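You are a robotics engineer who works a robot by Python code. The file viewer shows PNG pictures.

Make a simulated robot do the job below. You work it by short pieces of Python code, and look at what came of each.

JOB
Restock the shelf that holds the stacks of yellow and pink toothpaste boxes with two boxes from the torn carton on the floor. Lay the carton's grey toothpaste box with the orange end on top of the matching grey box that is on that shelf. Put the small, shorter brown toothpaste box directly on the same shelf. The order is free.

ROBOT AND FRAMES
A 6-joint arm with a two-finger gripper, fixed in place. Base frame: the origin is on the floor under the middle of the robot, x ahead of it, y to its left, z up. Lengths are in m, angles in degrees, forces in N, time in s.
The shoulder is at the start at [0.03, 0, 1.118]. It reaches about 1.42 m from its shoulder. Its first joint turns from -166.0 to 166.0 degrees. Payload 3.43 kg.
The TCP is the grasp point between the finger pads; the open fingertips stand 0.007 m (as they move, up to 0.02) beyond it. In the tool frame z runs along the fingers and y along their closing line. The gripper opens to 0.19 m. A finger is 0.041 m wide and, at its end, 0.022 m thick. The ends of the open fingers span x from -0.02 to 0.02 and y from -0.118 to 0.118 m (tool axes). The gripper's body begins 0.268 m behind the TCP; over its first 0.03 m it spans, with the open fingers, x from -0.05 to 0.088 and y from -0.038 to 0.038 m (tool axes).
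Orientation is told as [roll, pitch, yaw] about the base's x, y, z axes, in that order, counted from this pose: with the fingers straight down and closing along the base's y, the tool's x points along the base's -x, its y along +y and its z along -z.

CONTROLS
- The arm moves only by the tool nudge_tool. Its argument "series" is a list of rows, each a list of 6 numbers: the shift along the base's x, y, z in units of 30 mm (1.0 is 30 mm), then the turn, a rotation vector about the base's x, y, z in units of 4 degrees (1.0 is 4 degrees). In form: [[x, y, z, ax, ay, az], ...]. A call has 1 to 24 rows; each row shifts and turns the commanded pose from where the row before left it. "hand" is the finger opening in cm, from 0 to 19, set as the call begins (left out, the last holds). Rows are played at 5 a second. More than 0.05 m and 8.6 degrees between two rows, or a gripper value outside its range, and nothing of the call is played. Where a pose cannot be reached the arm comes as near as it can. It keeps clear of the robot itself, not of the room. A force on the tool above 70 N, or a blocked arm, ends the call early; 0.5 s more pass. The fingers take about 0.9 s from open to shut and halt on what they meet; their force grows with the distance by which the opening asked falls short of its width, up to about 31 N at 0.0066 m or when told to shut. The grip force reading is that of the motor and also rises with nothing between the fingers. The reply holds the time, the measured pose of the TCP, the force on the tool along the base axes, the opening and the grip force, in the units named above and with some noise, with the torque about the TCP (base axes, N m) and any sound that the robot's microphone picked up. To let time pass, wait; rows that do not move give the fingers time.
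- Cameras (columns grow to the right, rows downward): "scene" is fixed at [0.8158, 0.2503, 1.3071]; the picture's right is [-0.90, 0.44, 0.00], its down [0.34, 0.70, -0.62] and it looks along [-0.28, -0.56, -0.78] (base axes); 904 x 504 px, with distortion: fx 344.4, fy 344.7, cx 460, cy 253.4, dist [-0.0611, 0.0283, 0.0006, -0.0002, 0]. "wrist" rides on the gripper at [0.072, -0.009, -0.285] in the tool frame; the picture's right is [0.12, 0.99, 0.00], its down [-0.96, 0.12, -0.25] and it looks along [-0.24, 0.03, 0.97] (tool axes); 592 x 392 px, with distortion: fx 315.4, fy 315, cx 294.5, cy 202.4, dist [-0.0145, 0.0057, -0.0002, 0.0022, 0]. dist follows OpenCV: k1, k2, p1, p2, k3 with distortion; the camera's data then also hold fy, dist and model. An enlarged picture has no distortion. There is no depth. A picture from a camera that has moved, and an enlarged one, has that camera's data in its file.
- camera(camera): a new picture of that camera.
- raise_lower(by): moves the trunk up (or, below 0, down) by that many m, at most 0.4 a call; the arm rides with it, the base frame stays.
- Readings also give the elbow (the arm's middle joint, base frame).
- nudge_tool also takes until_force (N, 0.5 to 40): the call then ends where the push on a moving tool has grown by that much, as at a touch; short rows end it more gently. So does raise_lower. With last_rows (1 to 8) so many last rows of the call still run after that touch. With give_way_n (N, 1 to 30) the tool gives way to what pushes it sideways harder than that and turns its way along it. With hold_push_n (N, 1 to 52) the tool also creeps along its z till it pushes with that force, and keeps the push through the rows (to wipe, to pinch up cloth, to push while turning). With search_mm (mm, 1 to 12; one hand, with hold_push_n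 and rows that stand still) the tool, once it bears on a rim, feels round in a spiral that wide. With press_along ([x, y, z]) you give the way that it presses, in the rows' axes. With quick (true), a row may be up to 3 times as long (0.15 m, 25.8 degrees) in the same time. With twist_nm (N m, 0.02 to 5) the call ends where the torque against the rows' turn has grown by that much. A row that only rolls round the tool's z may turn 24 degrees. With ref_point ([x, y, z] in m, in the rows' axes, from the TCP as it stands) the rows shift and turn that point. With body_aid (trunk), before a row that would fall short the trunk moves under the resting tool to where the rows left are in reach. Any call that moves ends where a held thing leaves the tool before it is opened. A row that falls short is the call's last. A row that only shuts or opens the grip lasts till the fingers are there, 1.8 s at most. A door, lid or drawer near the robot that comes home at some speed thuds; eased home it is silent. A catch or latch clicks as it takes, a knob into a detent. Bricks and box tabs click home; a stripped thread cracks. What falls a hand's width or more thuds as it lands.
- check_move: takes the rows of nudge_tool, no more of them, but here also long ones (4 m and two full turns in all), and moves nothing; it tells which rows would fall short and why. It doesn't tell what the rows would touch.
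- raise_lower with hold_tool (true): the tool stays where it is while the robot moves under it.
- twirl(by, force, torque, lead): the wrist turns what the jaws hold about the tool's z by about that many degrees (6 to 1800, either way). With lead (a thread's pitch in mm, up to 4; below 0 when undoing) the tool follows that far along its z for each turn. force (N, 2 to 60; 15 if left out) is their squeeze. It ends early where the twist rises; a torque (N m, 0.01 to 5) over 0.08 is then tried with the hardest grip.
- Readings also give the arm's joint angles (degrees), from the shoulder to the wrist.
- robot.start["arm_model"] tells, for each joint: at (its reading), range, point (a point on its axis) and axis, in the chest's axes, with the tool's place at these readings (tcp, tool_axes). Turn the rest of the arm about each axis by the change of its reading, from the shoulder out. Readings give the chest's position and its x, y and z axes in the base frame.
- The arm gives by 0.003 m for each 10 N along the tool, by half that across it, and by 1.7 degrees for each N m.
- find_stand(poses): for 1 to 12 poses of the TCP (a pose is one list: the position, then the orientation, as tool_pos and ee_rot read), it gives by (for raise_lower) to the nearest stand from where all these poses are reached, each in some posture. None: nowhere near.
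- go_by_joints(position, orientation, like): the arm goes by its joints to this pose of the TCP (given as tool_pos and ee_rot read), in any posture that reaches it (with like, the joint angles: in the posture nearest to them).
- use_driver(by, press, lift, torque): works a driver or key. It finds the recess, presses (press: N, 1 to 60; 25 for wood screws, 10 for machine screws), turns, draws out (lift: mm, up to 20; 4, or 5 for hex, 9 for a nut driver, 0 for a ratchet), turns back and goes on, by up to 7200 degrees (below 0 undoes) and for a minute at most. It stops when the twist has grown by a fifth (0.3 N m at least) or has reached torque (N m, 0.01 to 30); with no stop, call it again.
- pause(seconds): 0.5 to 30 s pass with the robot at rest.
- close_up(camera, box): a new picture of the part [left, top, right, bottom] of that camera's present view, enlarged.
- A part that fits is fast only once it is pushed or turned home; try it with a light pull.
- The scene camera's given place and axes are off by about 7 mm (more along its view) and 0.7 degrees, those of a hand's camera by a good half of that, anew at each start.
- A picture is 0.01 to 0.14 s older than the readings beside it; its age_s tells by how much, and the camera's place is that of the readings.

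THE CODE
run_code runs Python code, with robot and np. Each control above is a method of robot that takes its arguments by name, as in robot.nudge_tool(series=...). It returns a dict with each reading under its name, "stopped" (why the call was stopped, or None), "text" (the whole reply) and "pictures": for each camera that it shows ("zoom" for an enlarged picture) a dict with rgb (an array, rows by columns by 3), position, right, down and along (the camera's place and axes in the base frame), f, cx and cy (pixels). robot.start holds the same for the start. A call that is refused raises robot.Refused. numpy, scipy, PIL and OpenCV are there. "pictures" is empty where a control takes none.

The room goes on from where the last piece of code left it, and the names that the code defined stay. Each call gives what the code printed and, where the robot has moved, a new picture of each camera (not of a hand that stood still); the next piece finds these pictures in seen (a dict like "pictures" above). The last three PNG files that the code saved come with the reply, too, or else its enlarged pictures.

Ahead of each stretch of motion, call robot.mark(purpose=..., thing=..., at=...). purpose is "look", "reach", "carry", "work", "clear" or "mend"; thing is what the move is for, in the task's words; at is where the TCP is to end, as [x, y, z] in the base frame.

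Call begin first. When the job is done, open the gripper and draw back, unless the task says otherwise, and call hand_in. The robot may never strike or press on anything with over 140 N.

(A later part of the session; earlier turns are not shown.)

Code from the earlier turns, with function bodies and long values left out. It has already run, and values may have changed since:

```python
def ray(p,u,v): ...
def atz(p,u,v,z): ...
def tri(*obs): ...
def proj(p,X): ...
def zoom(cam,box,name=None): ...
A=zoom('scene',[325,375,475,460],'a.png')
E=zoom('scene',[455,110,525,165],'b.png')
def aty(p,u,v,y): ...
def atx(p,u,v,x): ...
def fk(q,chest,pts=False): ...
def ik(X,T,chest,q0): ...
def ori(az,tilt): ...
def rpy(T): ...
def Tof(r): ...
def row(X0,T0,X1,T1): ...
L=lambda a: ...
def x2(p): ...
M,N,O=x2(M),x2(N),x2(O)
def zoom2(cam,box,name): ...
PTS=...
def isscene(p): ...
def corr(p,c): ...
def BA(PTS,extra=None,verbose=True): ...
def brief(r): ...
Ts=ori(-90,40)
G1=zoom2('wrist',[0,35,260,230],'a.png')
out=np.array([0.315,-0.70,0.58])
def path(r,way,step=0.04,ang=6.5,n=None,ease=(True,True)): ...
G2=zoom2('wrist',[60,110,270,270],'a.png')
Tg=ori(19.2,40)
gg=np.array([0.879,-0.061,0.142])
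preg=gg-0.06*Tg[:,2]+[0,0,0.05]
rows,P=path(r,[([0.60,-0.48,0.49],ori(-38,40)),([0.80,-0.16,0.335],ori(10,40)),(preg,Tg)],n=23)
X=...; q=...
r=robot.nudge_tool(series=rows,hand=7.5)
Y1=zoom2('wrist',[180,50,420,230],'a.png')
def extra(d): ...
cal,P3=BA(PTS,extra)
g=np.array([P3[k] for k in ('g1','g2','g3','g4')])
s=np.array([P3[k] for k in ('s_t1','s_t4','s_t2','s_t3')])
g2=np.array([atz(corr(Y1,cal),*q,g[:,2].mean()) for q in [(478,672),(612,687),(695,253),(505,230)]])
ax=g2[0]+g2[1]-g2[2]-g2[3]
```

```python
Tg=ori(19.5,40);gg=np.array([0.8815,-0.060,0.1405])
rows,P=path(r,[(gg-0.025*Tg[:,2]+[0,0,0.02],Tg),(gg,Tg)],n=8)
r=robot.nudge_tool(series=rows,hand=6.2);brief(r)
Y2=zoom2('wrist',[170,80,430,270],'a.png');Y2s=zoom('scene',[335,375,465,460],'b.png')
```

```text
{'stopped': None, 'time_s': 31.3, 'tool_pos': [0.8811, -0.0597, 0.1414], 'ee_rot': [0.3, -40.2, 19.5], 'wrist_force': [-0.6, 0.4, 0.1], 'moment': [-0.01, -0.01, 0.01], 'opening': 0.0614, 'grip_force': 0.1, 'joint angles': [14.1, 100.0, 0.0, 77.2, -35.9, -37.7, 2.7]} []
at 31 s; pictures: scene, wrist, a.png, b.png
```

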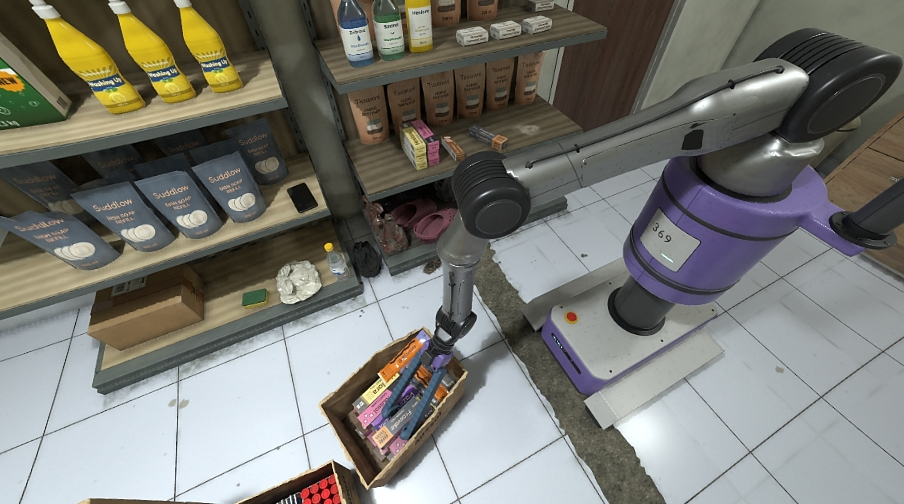

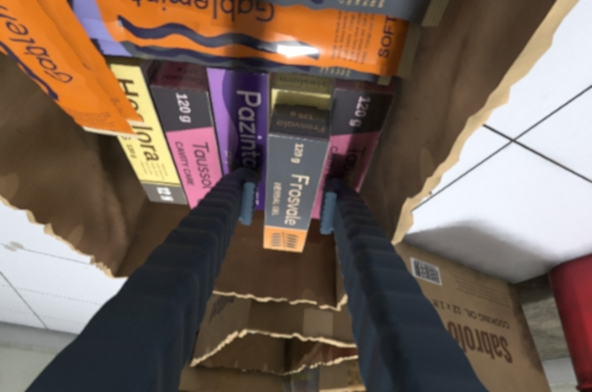

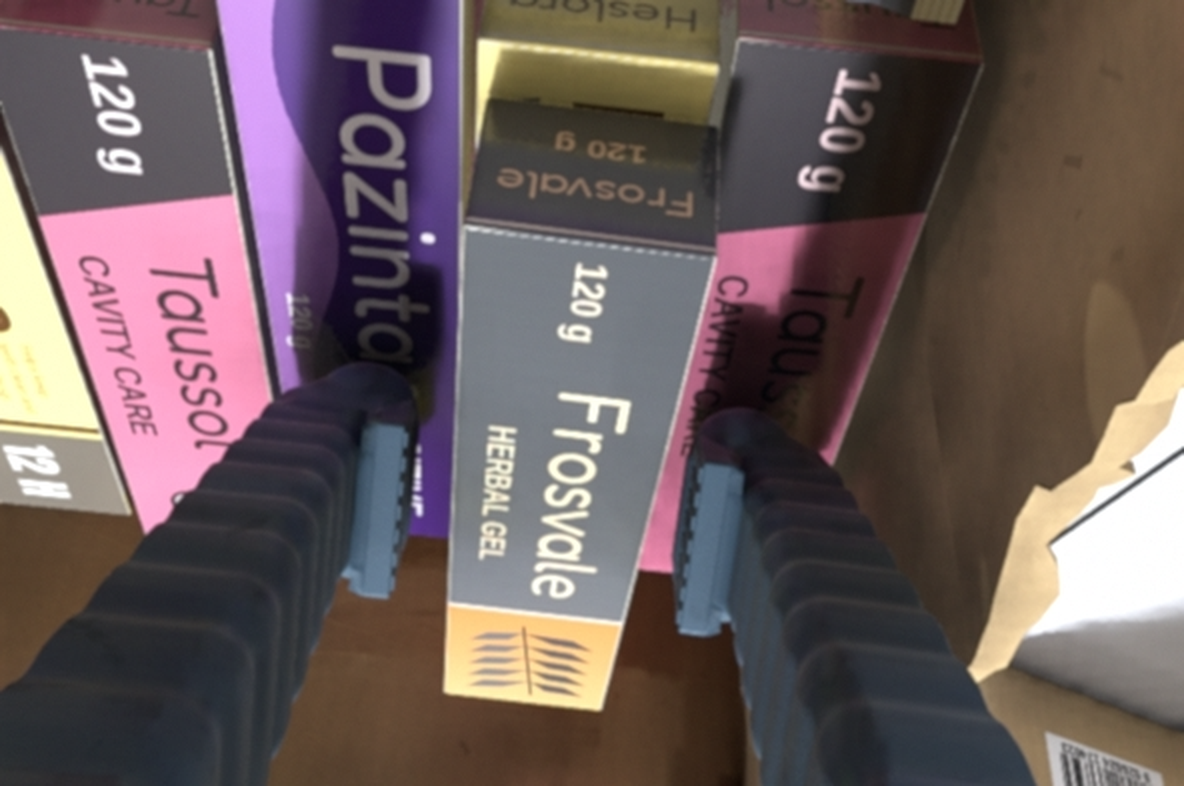

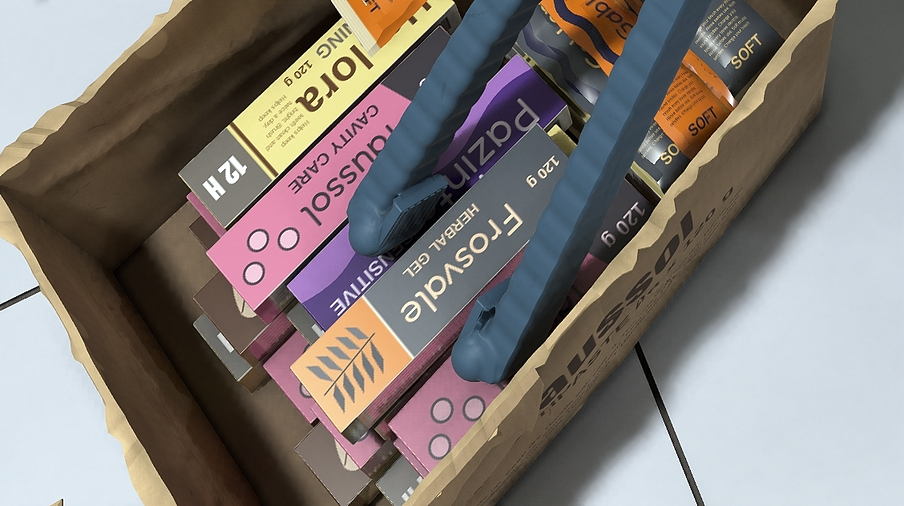

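```python
r=robot.nudge_tool(series=[L(np.r_[Tg[:,1]*0.001/0.03,0,0,0]),[0]*6,[0]*6],hand=3.3);brief(r)
Y3=zoom2('wrist',[170,80,430,270],'a.png');r3=r
pg=np.array([0.1407,-0.8472,0.4942+0.029])
if 0.039<r['opening']<0.046 and r['grip_force']>15:
    robot.mark(purpose='carry',thing="grey toothpaste box with the orange end",at=L(pg))
    X=np.array(r['tool_pos'])
    rows,P=path(r,[(X+[0,0,0.04],Tg),(X+[-0.005,-0.015,0.145],Tg)],n=7)
    r=robot.nudge_tool(series=rows);brief(r)
    Y4=zoom2('wrist',[170,80,430,270],'b.png');Y4s=zoom('scene',[325,365,465,460],'c.png');r4=r
    Tp=ori(-66.9,40);fwp=np.array([np.cos(np.radians(-66.9)),np.sin(np.radians(-66.9)),0])
    front=pg-0.16*fwp+[0,0,0.055]
    rows,P=path(r,[([0.80,-0.22,0.39],ori(5,40)),([0.52,-0.52,0.56],ori(-32,40)),(front,Tp)],n=24)
    print(front,max(np.linalg.norm(np.array(rows)[:,:3],axis=1))*.03,max(np.linalg.norm(np.array(rows)[:,3:],axis=1))*4,robot.check_move(series=rows)['text'])
    q=r['joint angles']
    for X,T in P[::2]:
        q,e=ik(X,T,np.array(r['chest position']),q);print(X,q)
```

```text
{'stopped': None, 'time_s': 32.3, 'tool_pos': [0.881, -0.0602, 0.1434], 'ee_rot': [0.1, -39.9, 19.4], 'wrist_force': [0.8, -0.7, 0.7], 'moment': [-0.06, -0.01, 0.01], 'opening': 0.0435, 'grip_force': 26.8, 'joint angles': [13.9, 100.0, 0.0, 77.3, -35.5, -37.8, 2.5]} []
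{'stopped': None, 'time_s': 34.1, 'tool_pos': [0.8757, -0.074, 0.2859], 'ee_rot': [0.2, -39.9, 19.4], 'wrist_force': [0.2, 0.7, -0.8], 'moment': [0.01, 0.0, -0.02], 'opening': 0.0435, 'grip_force': 27.0, 'joint angles': [15.4, 85.0, 0.0, 94.9, -35.2, -39.9, 0.3]} []
[ 0.0779 -0.7     0.5782] 0.051144190191889136 4.502012963304125 every row is in reach
[ 0.8757 -0.074   0.2859] [ 15.4568  85.4873   0.      94.5263 -35.175  -39.8657   0.2633]
[ 0.8589 -0.1127  0.3148] [ 18.0321  82.4693   0.      99.4368 -32.7326 -41.4675  -1.4022]
[ 0.8191 -0.1892  0.3697] [ 23.4775  76.8595   0.     108.2437 -28.8423 -44.3351  -3.7628]
[ 0.7699 -0.2642  0.4188] [ 29.2347  71.8645   0.     115.979  -25.3664 -46.9268  -5.2121]
[ 0.7153 -0.3363  0.4667] [ 35.3939  66.9287   0.     122.478  -23.0935 -48.4718  -5.728 ]
[ 0.6543 -0.4058  0.5104] [ 42.0599  62.263    0.     127.7108 -21.7225 -49.0856  -5.737 ]
[ 0.5845 -0.4718  0.545 ] [ 49.2021  58.4415   0.     131.8167 -20.5333 -49.4348  -5.5995]
[ 0.503  -0.5308  0.5615] [ 56.8551  56.6651   0.     134.9897 -19.0292 -50.8368  -5.9144]
[ 0.4143 -0.5812  0.5682] [ 65.4864  56.0253   0.     137.0116 -19.1869 -52.1011  -6.6641]
[ 0.3217 -0.6245  0.5731] [ 74.5314  55.4983   0.     137.9563 -20.2557 -52.3845  -7.2467]
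[ 0.226  -0.6603  0.5764] [ 83.7134  55.0517   0.     137.8057 -21.9714 -51.6741  -7.4941]
[ 0.1278 -0.6887  0.578 ] [ 92.7554  54.7138   0.     136.5906 -24.1355 -50.0828  -7.218 ]
[ 0.0779 -0.7     0.5782] [ 97.1507  54.6076   0.     135.6052 -25.3416 -49.0174  -6.836 ]
at 34 s; pictures: scene, wrist, a.png, b.png, c.png
```

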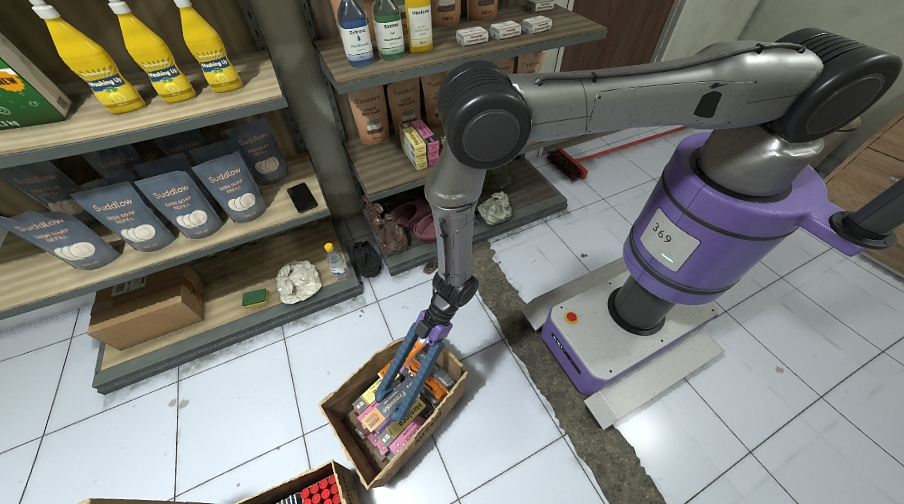

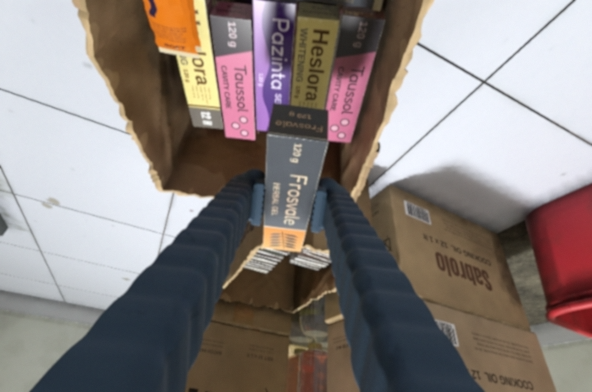

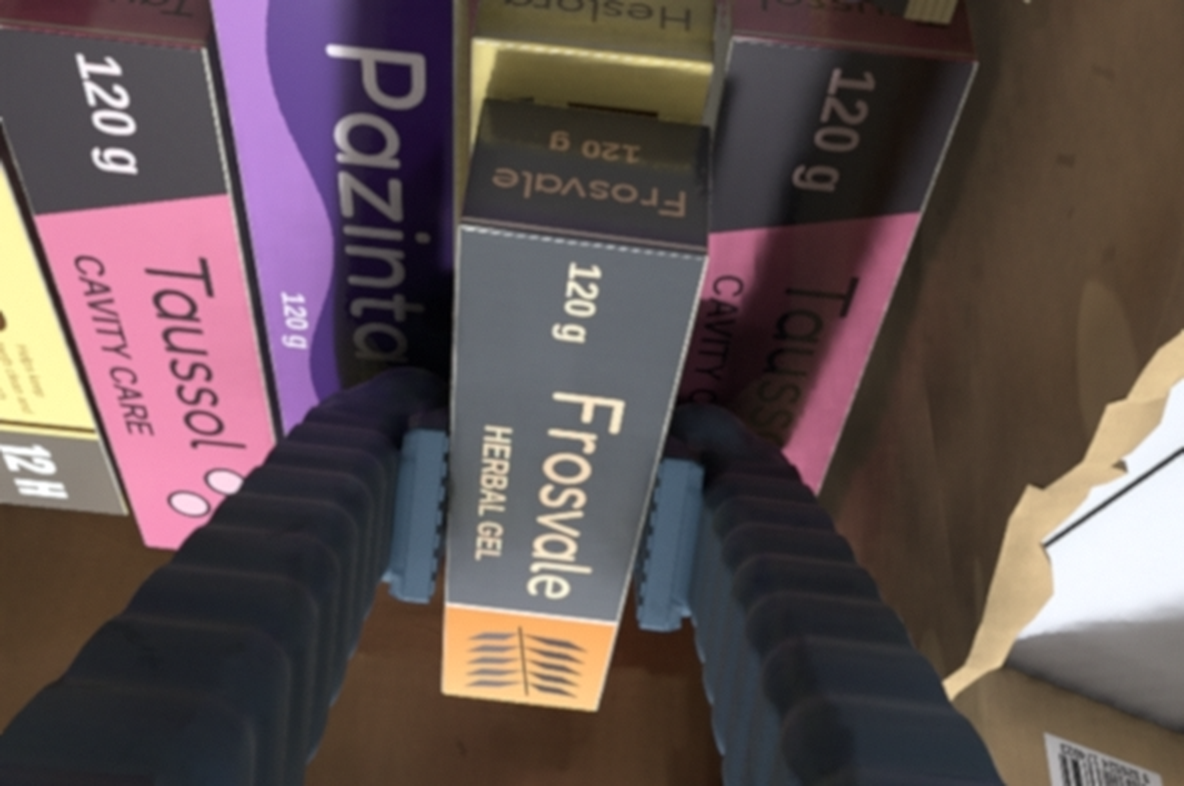

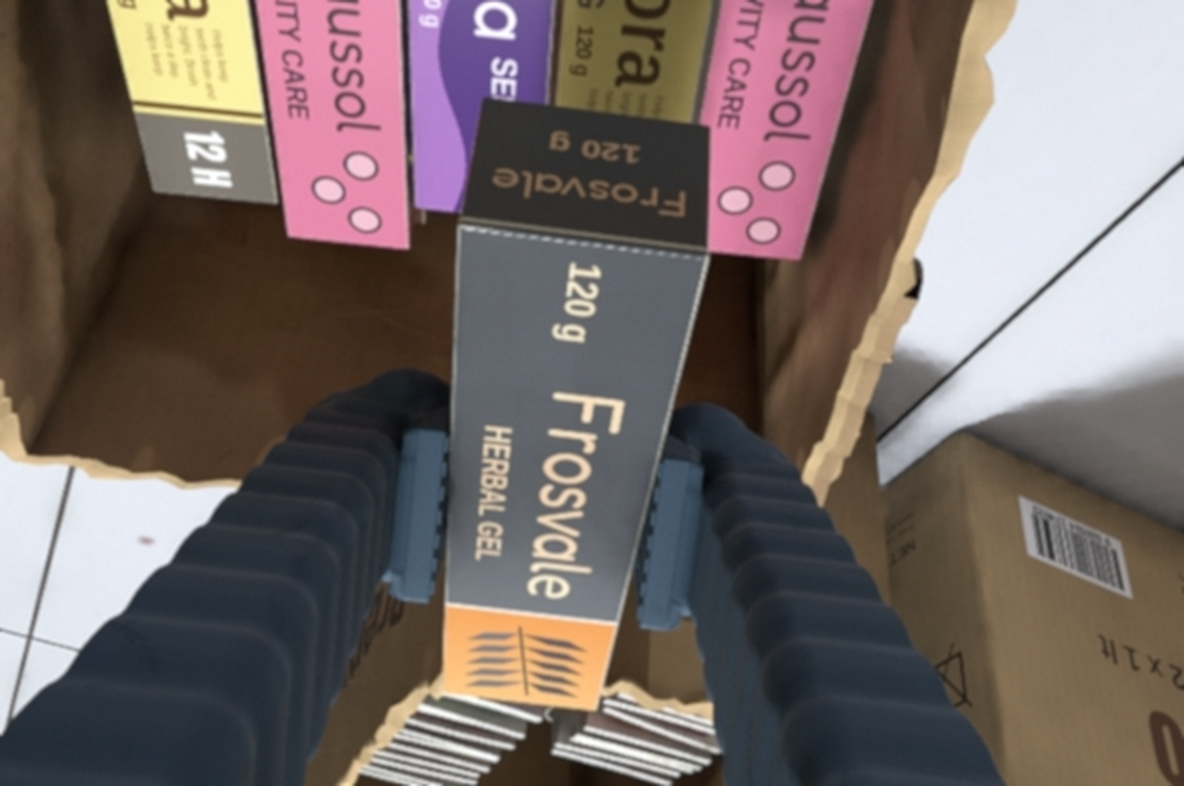

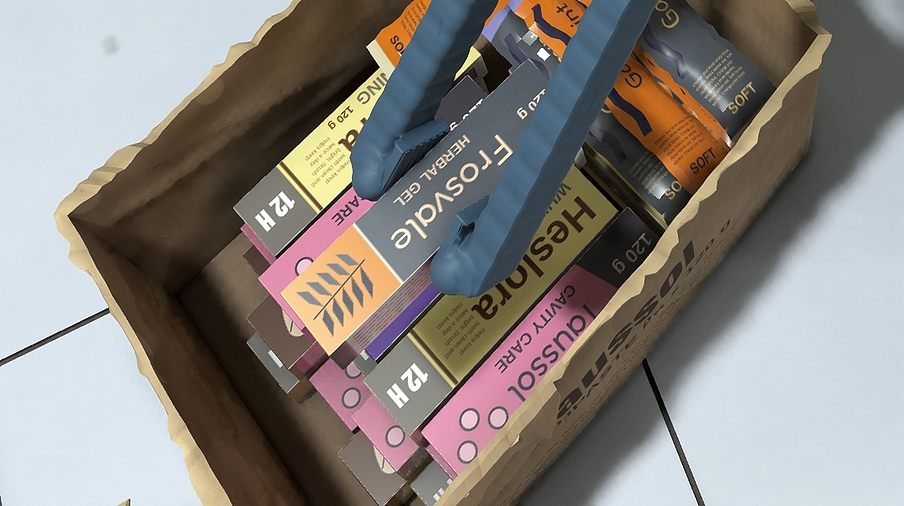

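```python
front=np.array([0.18,-0.685,0.58])
rows,P=path(r,[([0.79,-0.22,0.39],ori(3,40)),([0.52,-0.51,0.55],ori(-33,40)),(front,ori(-62,40))],n=24)
print(max(np.linalg.norm(np.array(rows)[:,:3],axis=1))*.03);c=robot.check_move(series=rows)['text'];print(c)
assert c.startswith('every')
r=robot.nudge_tool(series=rows);brief(r)
Y5=zoom2('wrist',[170,80,430,270],'b.png');Y5s=zoom('scene',[420,20,620,200],'c.png');r5=r
```

```text
0.04614086646554683
every row is in reach
{'stopped': None, 'time_s': 39.9, 'tool_pos': [0.1803, -0.6854, 0.5827], 'ee_rot': [-0.1, -39.9, -61.5], 'wrist_force': [-0.1, -0.2, -1.9], 'moment': [-0.02, -0.03, 0.0], 'opening': 0.0435, 'grip_force': 27.5, 'joint angles': [87.0, 53.8, 0.0, 136.9, -21.1, -49.8, -6.2]} []
at 40 s; pictures: scene, wrist, b.png, c.png
```

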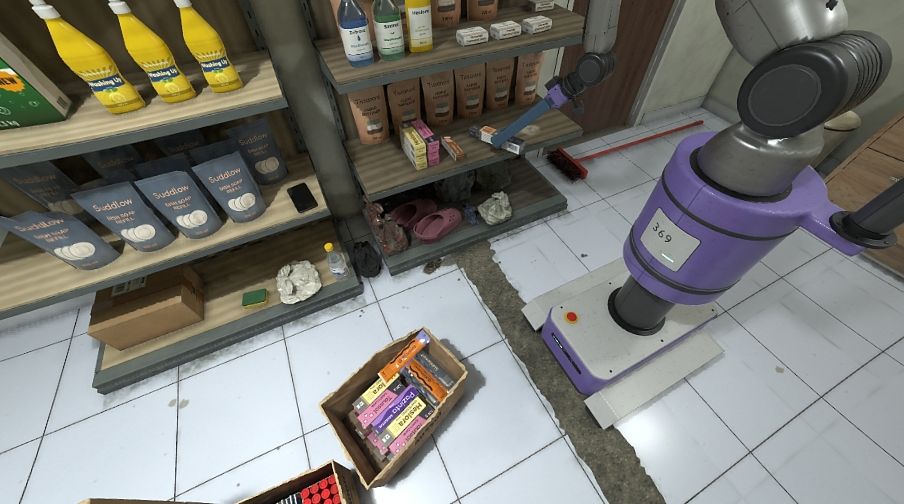

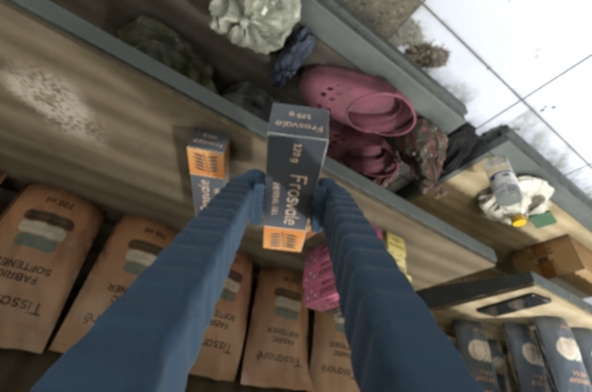

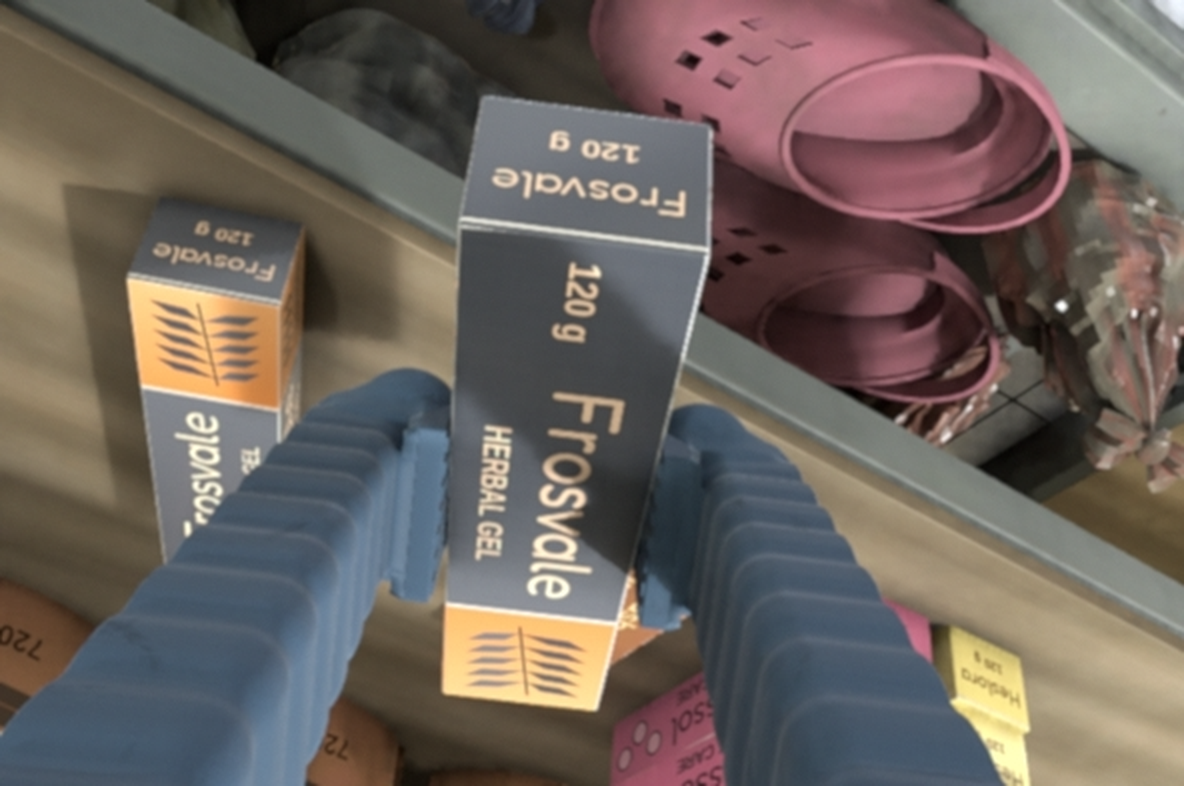

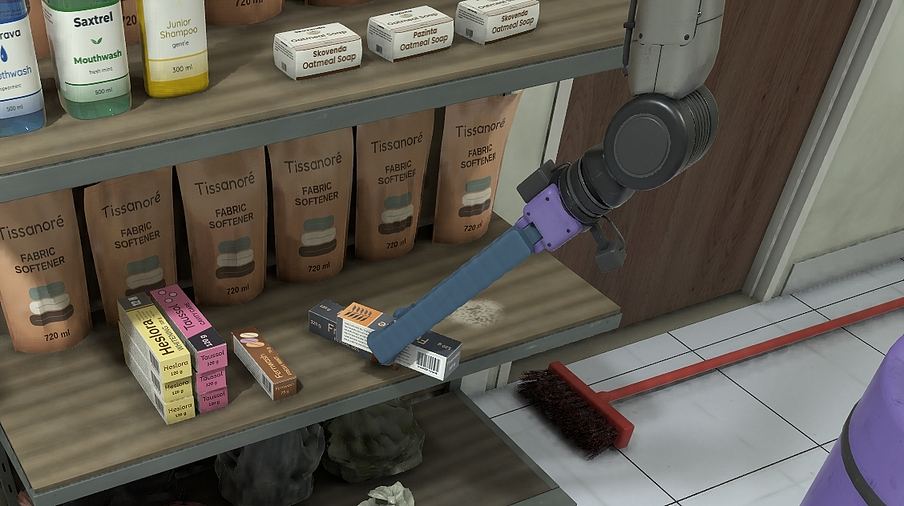

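```python
print([atz(corr(Y5,cal),*q,0.4942) for q in [(281,303),(127,275),(279,410),(140,387)]])
def held(p,r,px):
    z=r['tool_pos'][2]+0.0057
    h=np.array([atz(corr(p,cal),*q,z) for q in px]);ax=h[0]+h[1]-h[2]-h[3]
    print('held off',h.mean(0)-r['tool_pos'],'az',np.degrees(np.arctan2(ax[1],ax[0])),np.linalg.norm(ax)/2)
held(Y5,r,[(442,694),(598,711),(709,250),(461,221)])
pg=np.array([0.1407,-0.8472,0.4942+0.030])
rows,P=path(r,[(np.array([0.142,-0.79,0.565]),ori(-66,40)),(pg+[0,0,0.02],Tp)],n=10)
r=robot.nudge_tool(series=rows);brief(r)
Y6=zoom2('wrist',[150,40,450,270],'b.png');Y6s=zoom('scene',[455,100,535,165],'c.png');r6=r;_=zoom('scene',[420,20,620,200],'a.png')
```

```text
[array([ 0.1265, -0.7593,  0.4942]), array([ 0.0864, -0.7769,  0.4942]), array([ 0.1457, -0.8049,  0.4942]), array([ 0.1057, -0.8231,  0.4942])]
held off [-0.0001 -0.0001  0.0057] az -61.62161115513802 0.17307310670869708
{'stopped': None, 'time_s': 42.4, 'tool_pos': [0.1406, -0.8472, 0.5427], 'ee_rot': [0.2, -40.5, -67.3], 'wrist_force': [0.1, -0.4, -0.9], 'moment': [0.01, 0.02, -0.01], 'opening': 0.0435, 'grip_force': 26.8, 'joint angles': [89.5, 59.5, 0.0, 115.1, -25.6, -35.4, 4.0]} []
at 42 s; pictures: scene, wrist, b.png, c.png, a.png
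```

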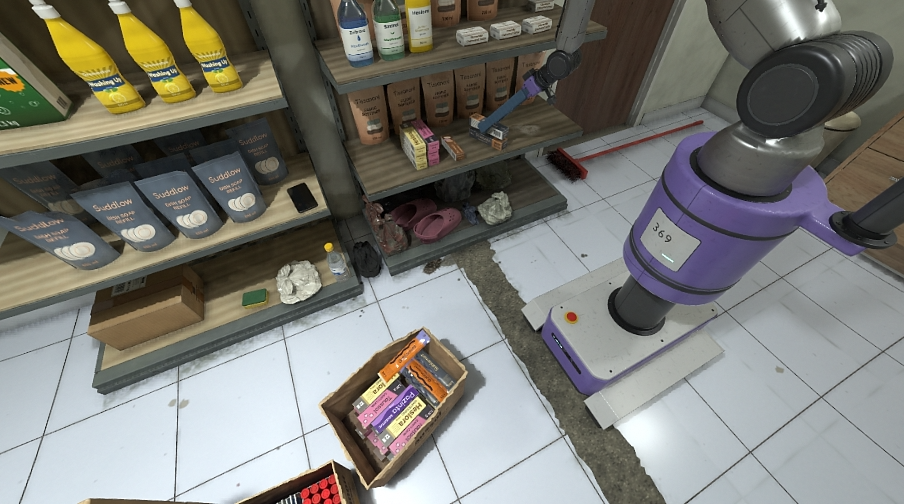

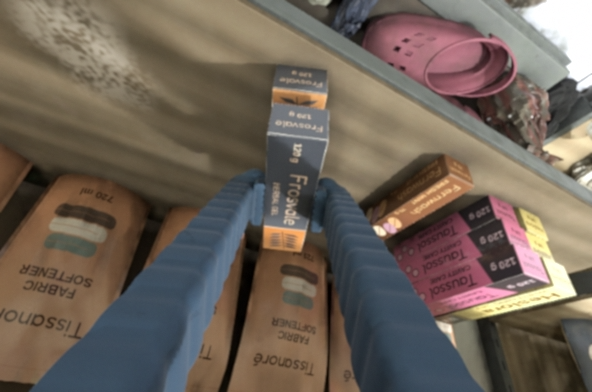

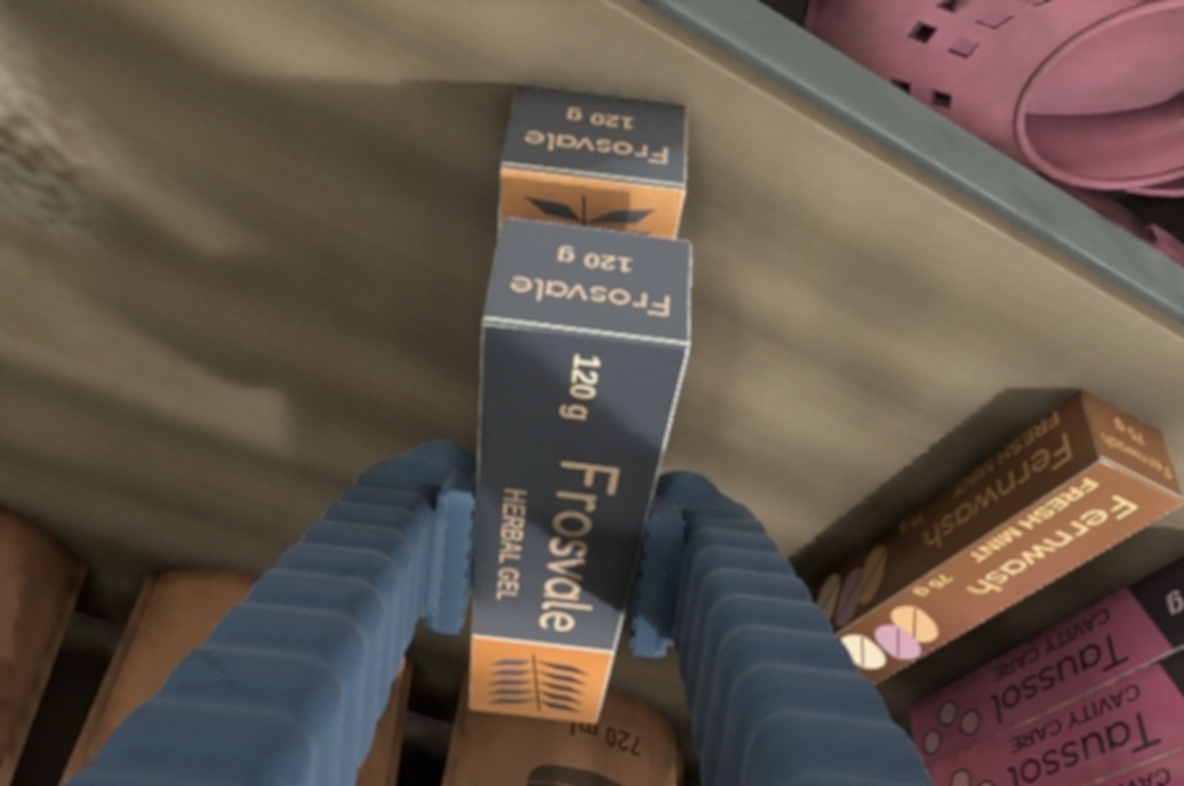

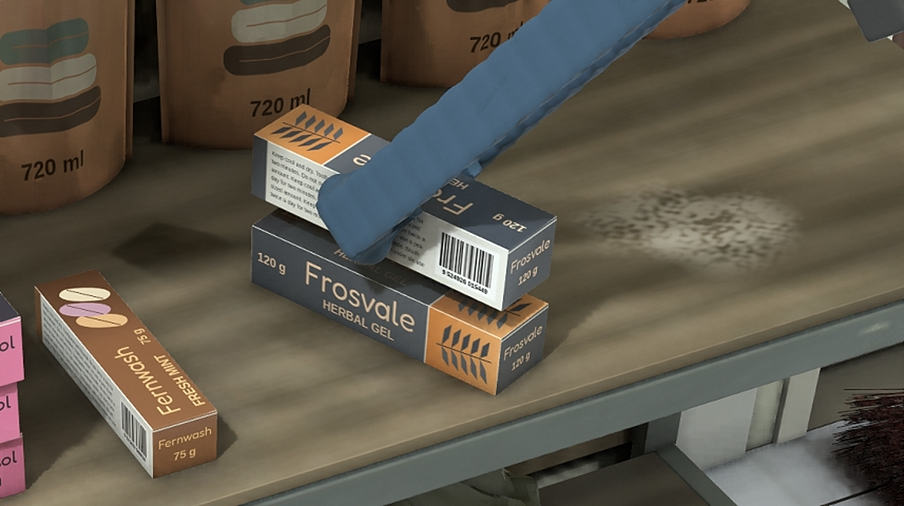

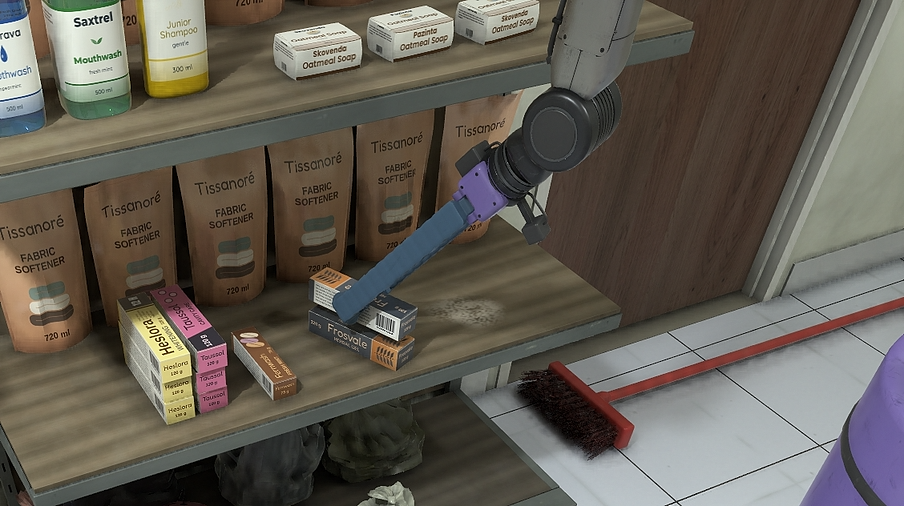

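```python
ws,ss=corr(Y6,cal),corr(Y6s,cal)
hb=[tri((ws,691,242),(ss,501,310))[0],tri((ws,503,218),(ss,550,276))[0]]
lt=[tri((ws,685,187),(ss,503,338))[0],tri((ws,501,165),(ss,549,304))[0]]
print(hb,lt,np.mean(hb,0)-np.mean(lt,0))
d=np.mean(lt,0)-np.mean(hb,0)
assert np.linalg.norm(d[:2])<0.006
X=np.array(r['tool_pos'])
rows,P=path(r,[(X+[d[0]/2,d[1]/2,-0.012],Tp),(X+[d[0]/2,d[1]/2,-0.024],Tp)],n=9,ease=(False,True))
r=robot.nudge_tool(series=rows,until_force=3);brief(r)
Y7=zoom2('wrist',[150,40,450,270],'b.png');Y7s=zoom('scene',[455,100,535,165],'c.png')
```

```text
[array([ 0.1279, -0.7613,  0.5113]), array([ 0.0881, -0.7776,  0.5114])] [array([ 0.1253, -0.7603,  0.4942]), array([ 0.0856, -0.7784,  0.493 ])] [ 0.0025 -0.0001  0.0177]
{'stopped': "stopped in row 8: the force on the tool changed by as much as was asked; the commanded pose now lies on the row's line, as far along as the tool got", 'time_s': 44.5, 'tool_pos': [0.1392, -0.8481, 0.5242], 'ee_rot': [-0.2, -40.0, -67.0], 'wrist_force': [0.1, -0.1, -1.1], 'moment': [-0.01, -0.04, 0.01], 'opening': 0.0435, 'grip_force': 26.7, 'joint angles': [89.4, 61.1, 0.0, 114.1, -24.7, -35.6, 2.9]} []
at 44 s; pictures: scene, wrist, b.png, c.png
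```

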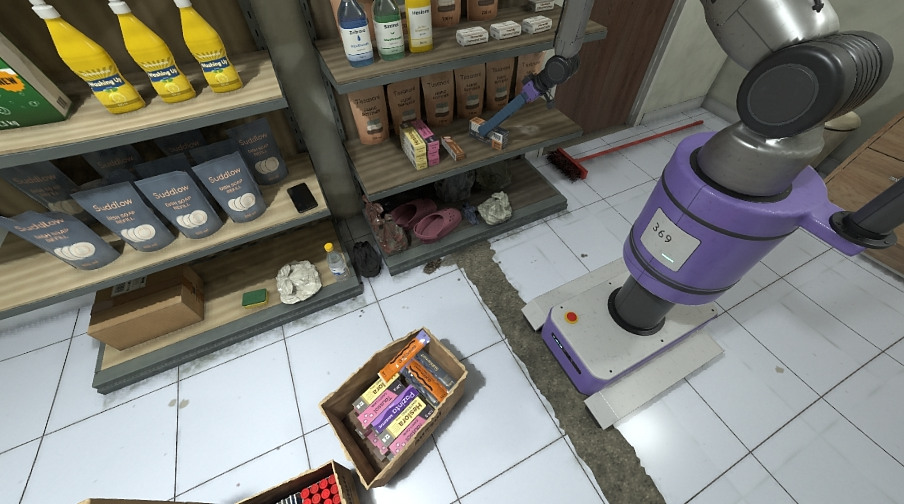

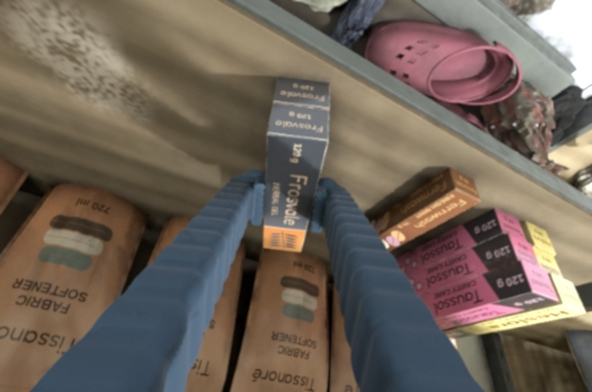

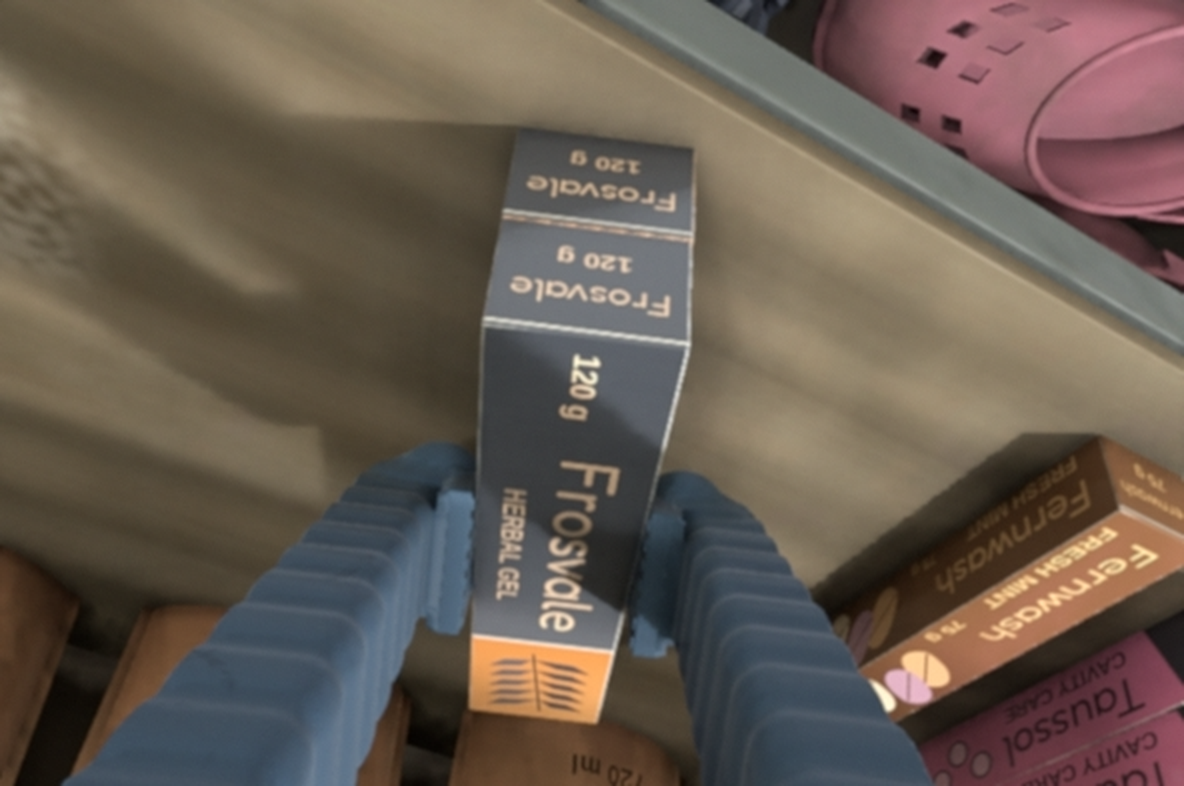

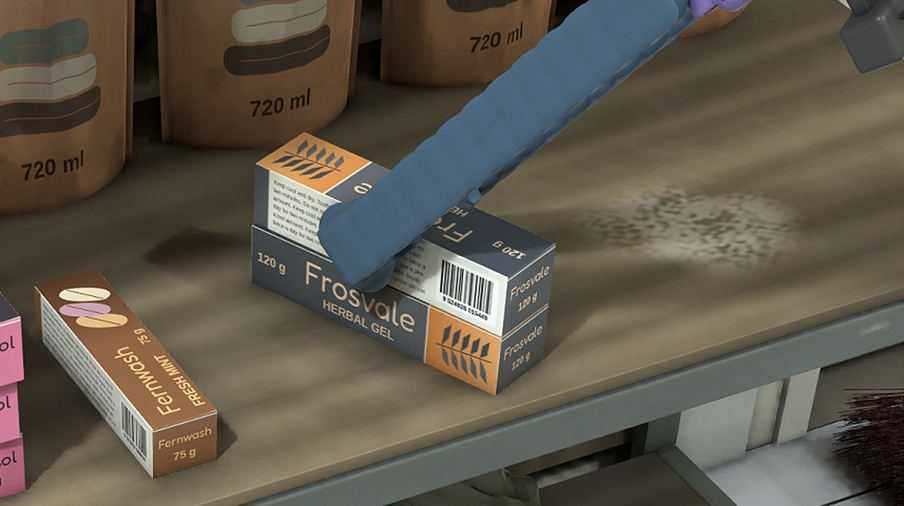

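```python
X=np.array(r['tool_pos']);out=X-0.21*fwp+[0,0,0.09]
robot.mark(purpose='clear',thing="grey toothpaste box with the orange end",at=L(out))
rows,P=path(r,[(X-0.06*Tp[:,2],Tp),(out,Tp)],n=9)
assert all(x[1]>0 and x[2]>=0 for x in rows)
r=robot.nudge_tool(series=[[0]*6]*3+rows,hand=8.5);brief(r)
a=zoom('scene',[385,85,555,190],'a.png');b=zoom2('wrist',[170,110,450,320],'b.png');c=zoom('scene',[310,320,480,495],'c.png')
```

```text
{'stopped': None, 'time_s': 47.5, 'tool_pos': [0.0577, -0.6543, 0.6145], 'ee_rot': [-0.2, -40.0, -66.5], 'wrist_force': [0.9, 0.1, -0.6], 'moment': [-0.04, -0.03, -0.02], 'opening': 0.0852, 'grip_force': 0.2, 'joint angles': [100.8, 50.3, 0.0, 142.6, -27.5, -51.3, -9.5]} []
at 48 s; pictures: scene, wrist, a.png, b.png, c.png
```

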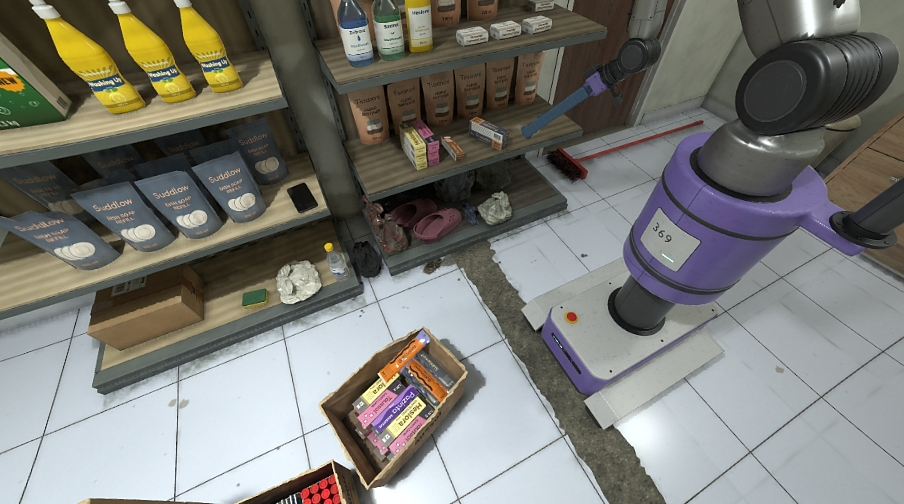

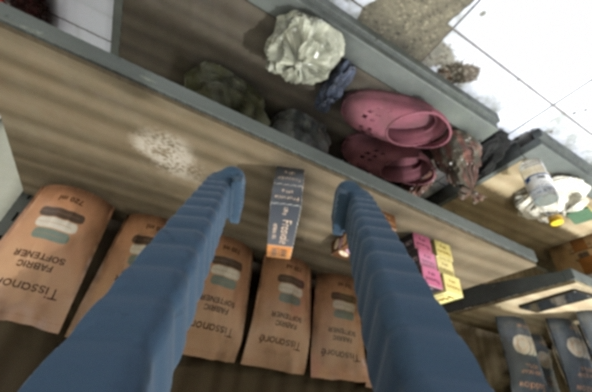

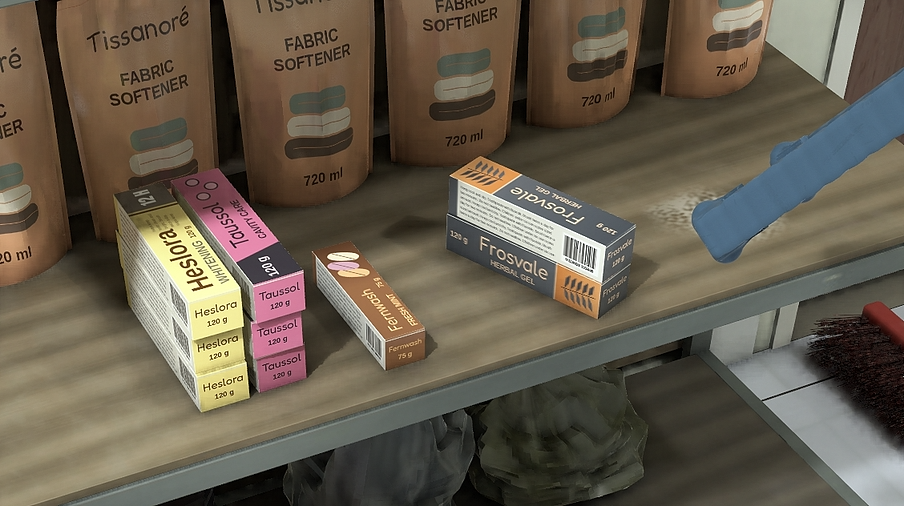

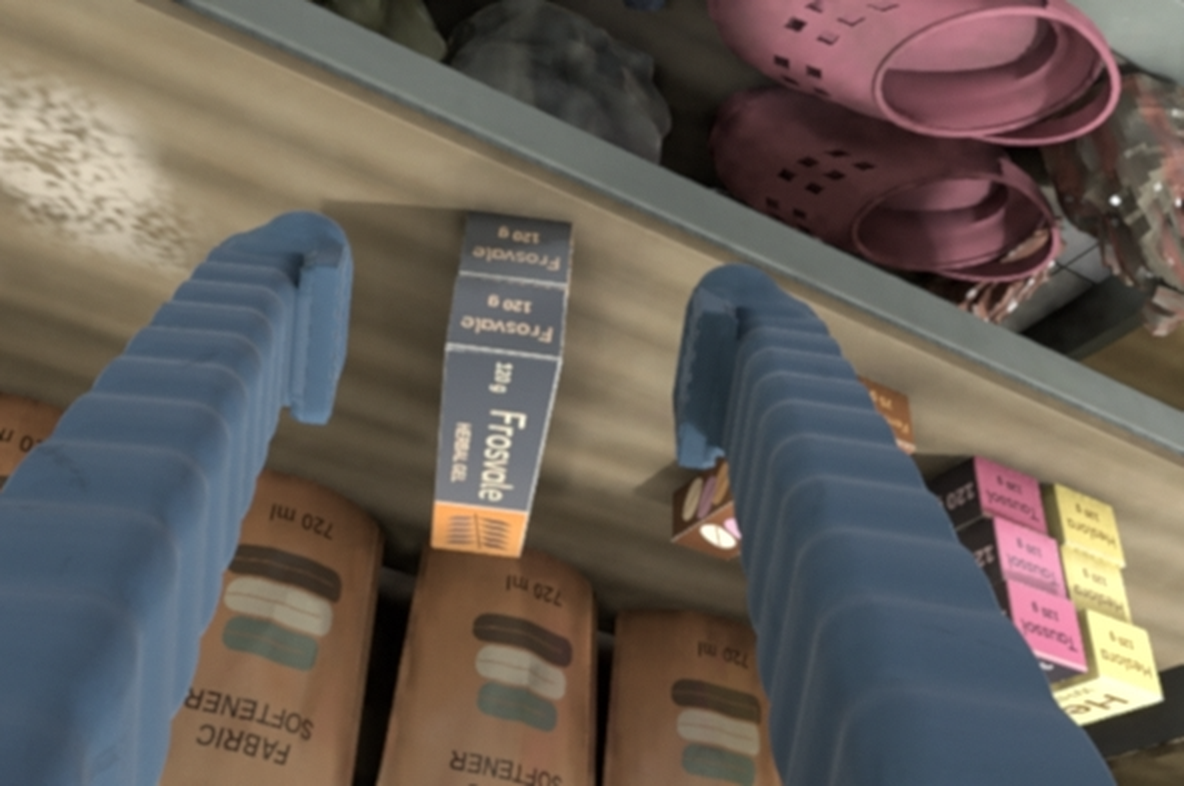

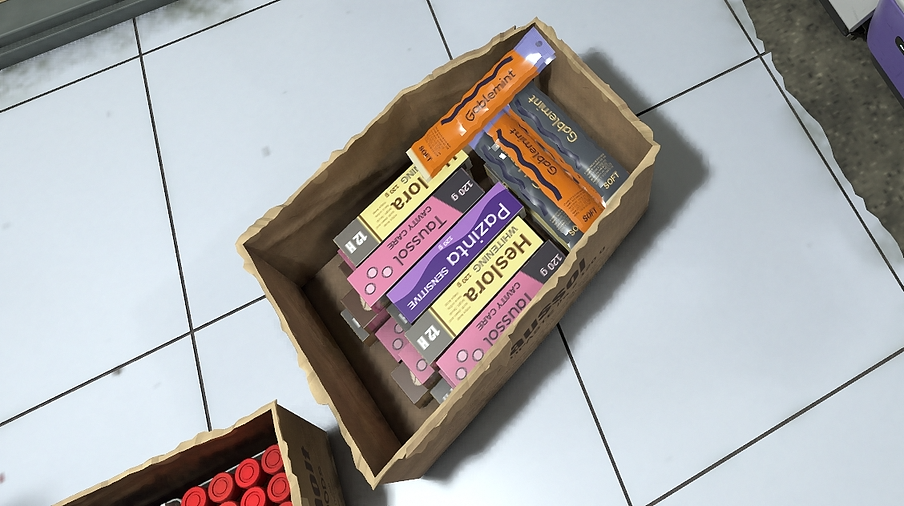

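Request:
hand_in()

```text
Handed in.
```

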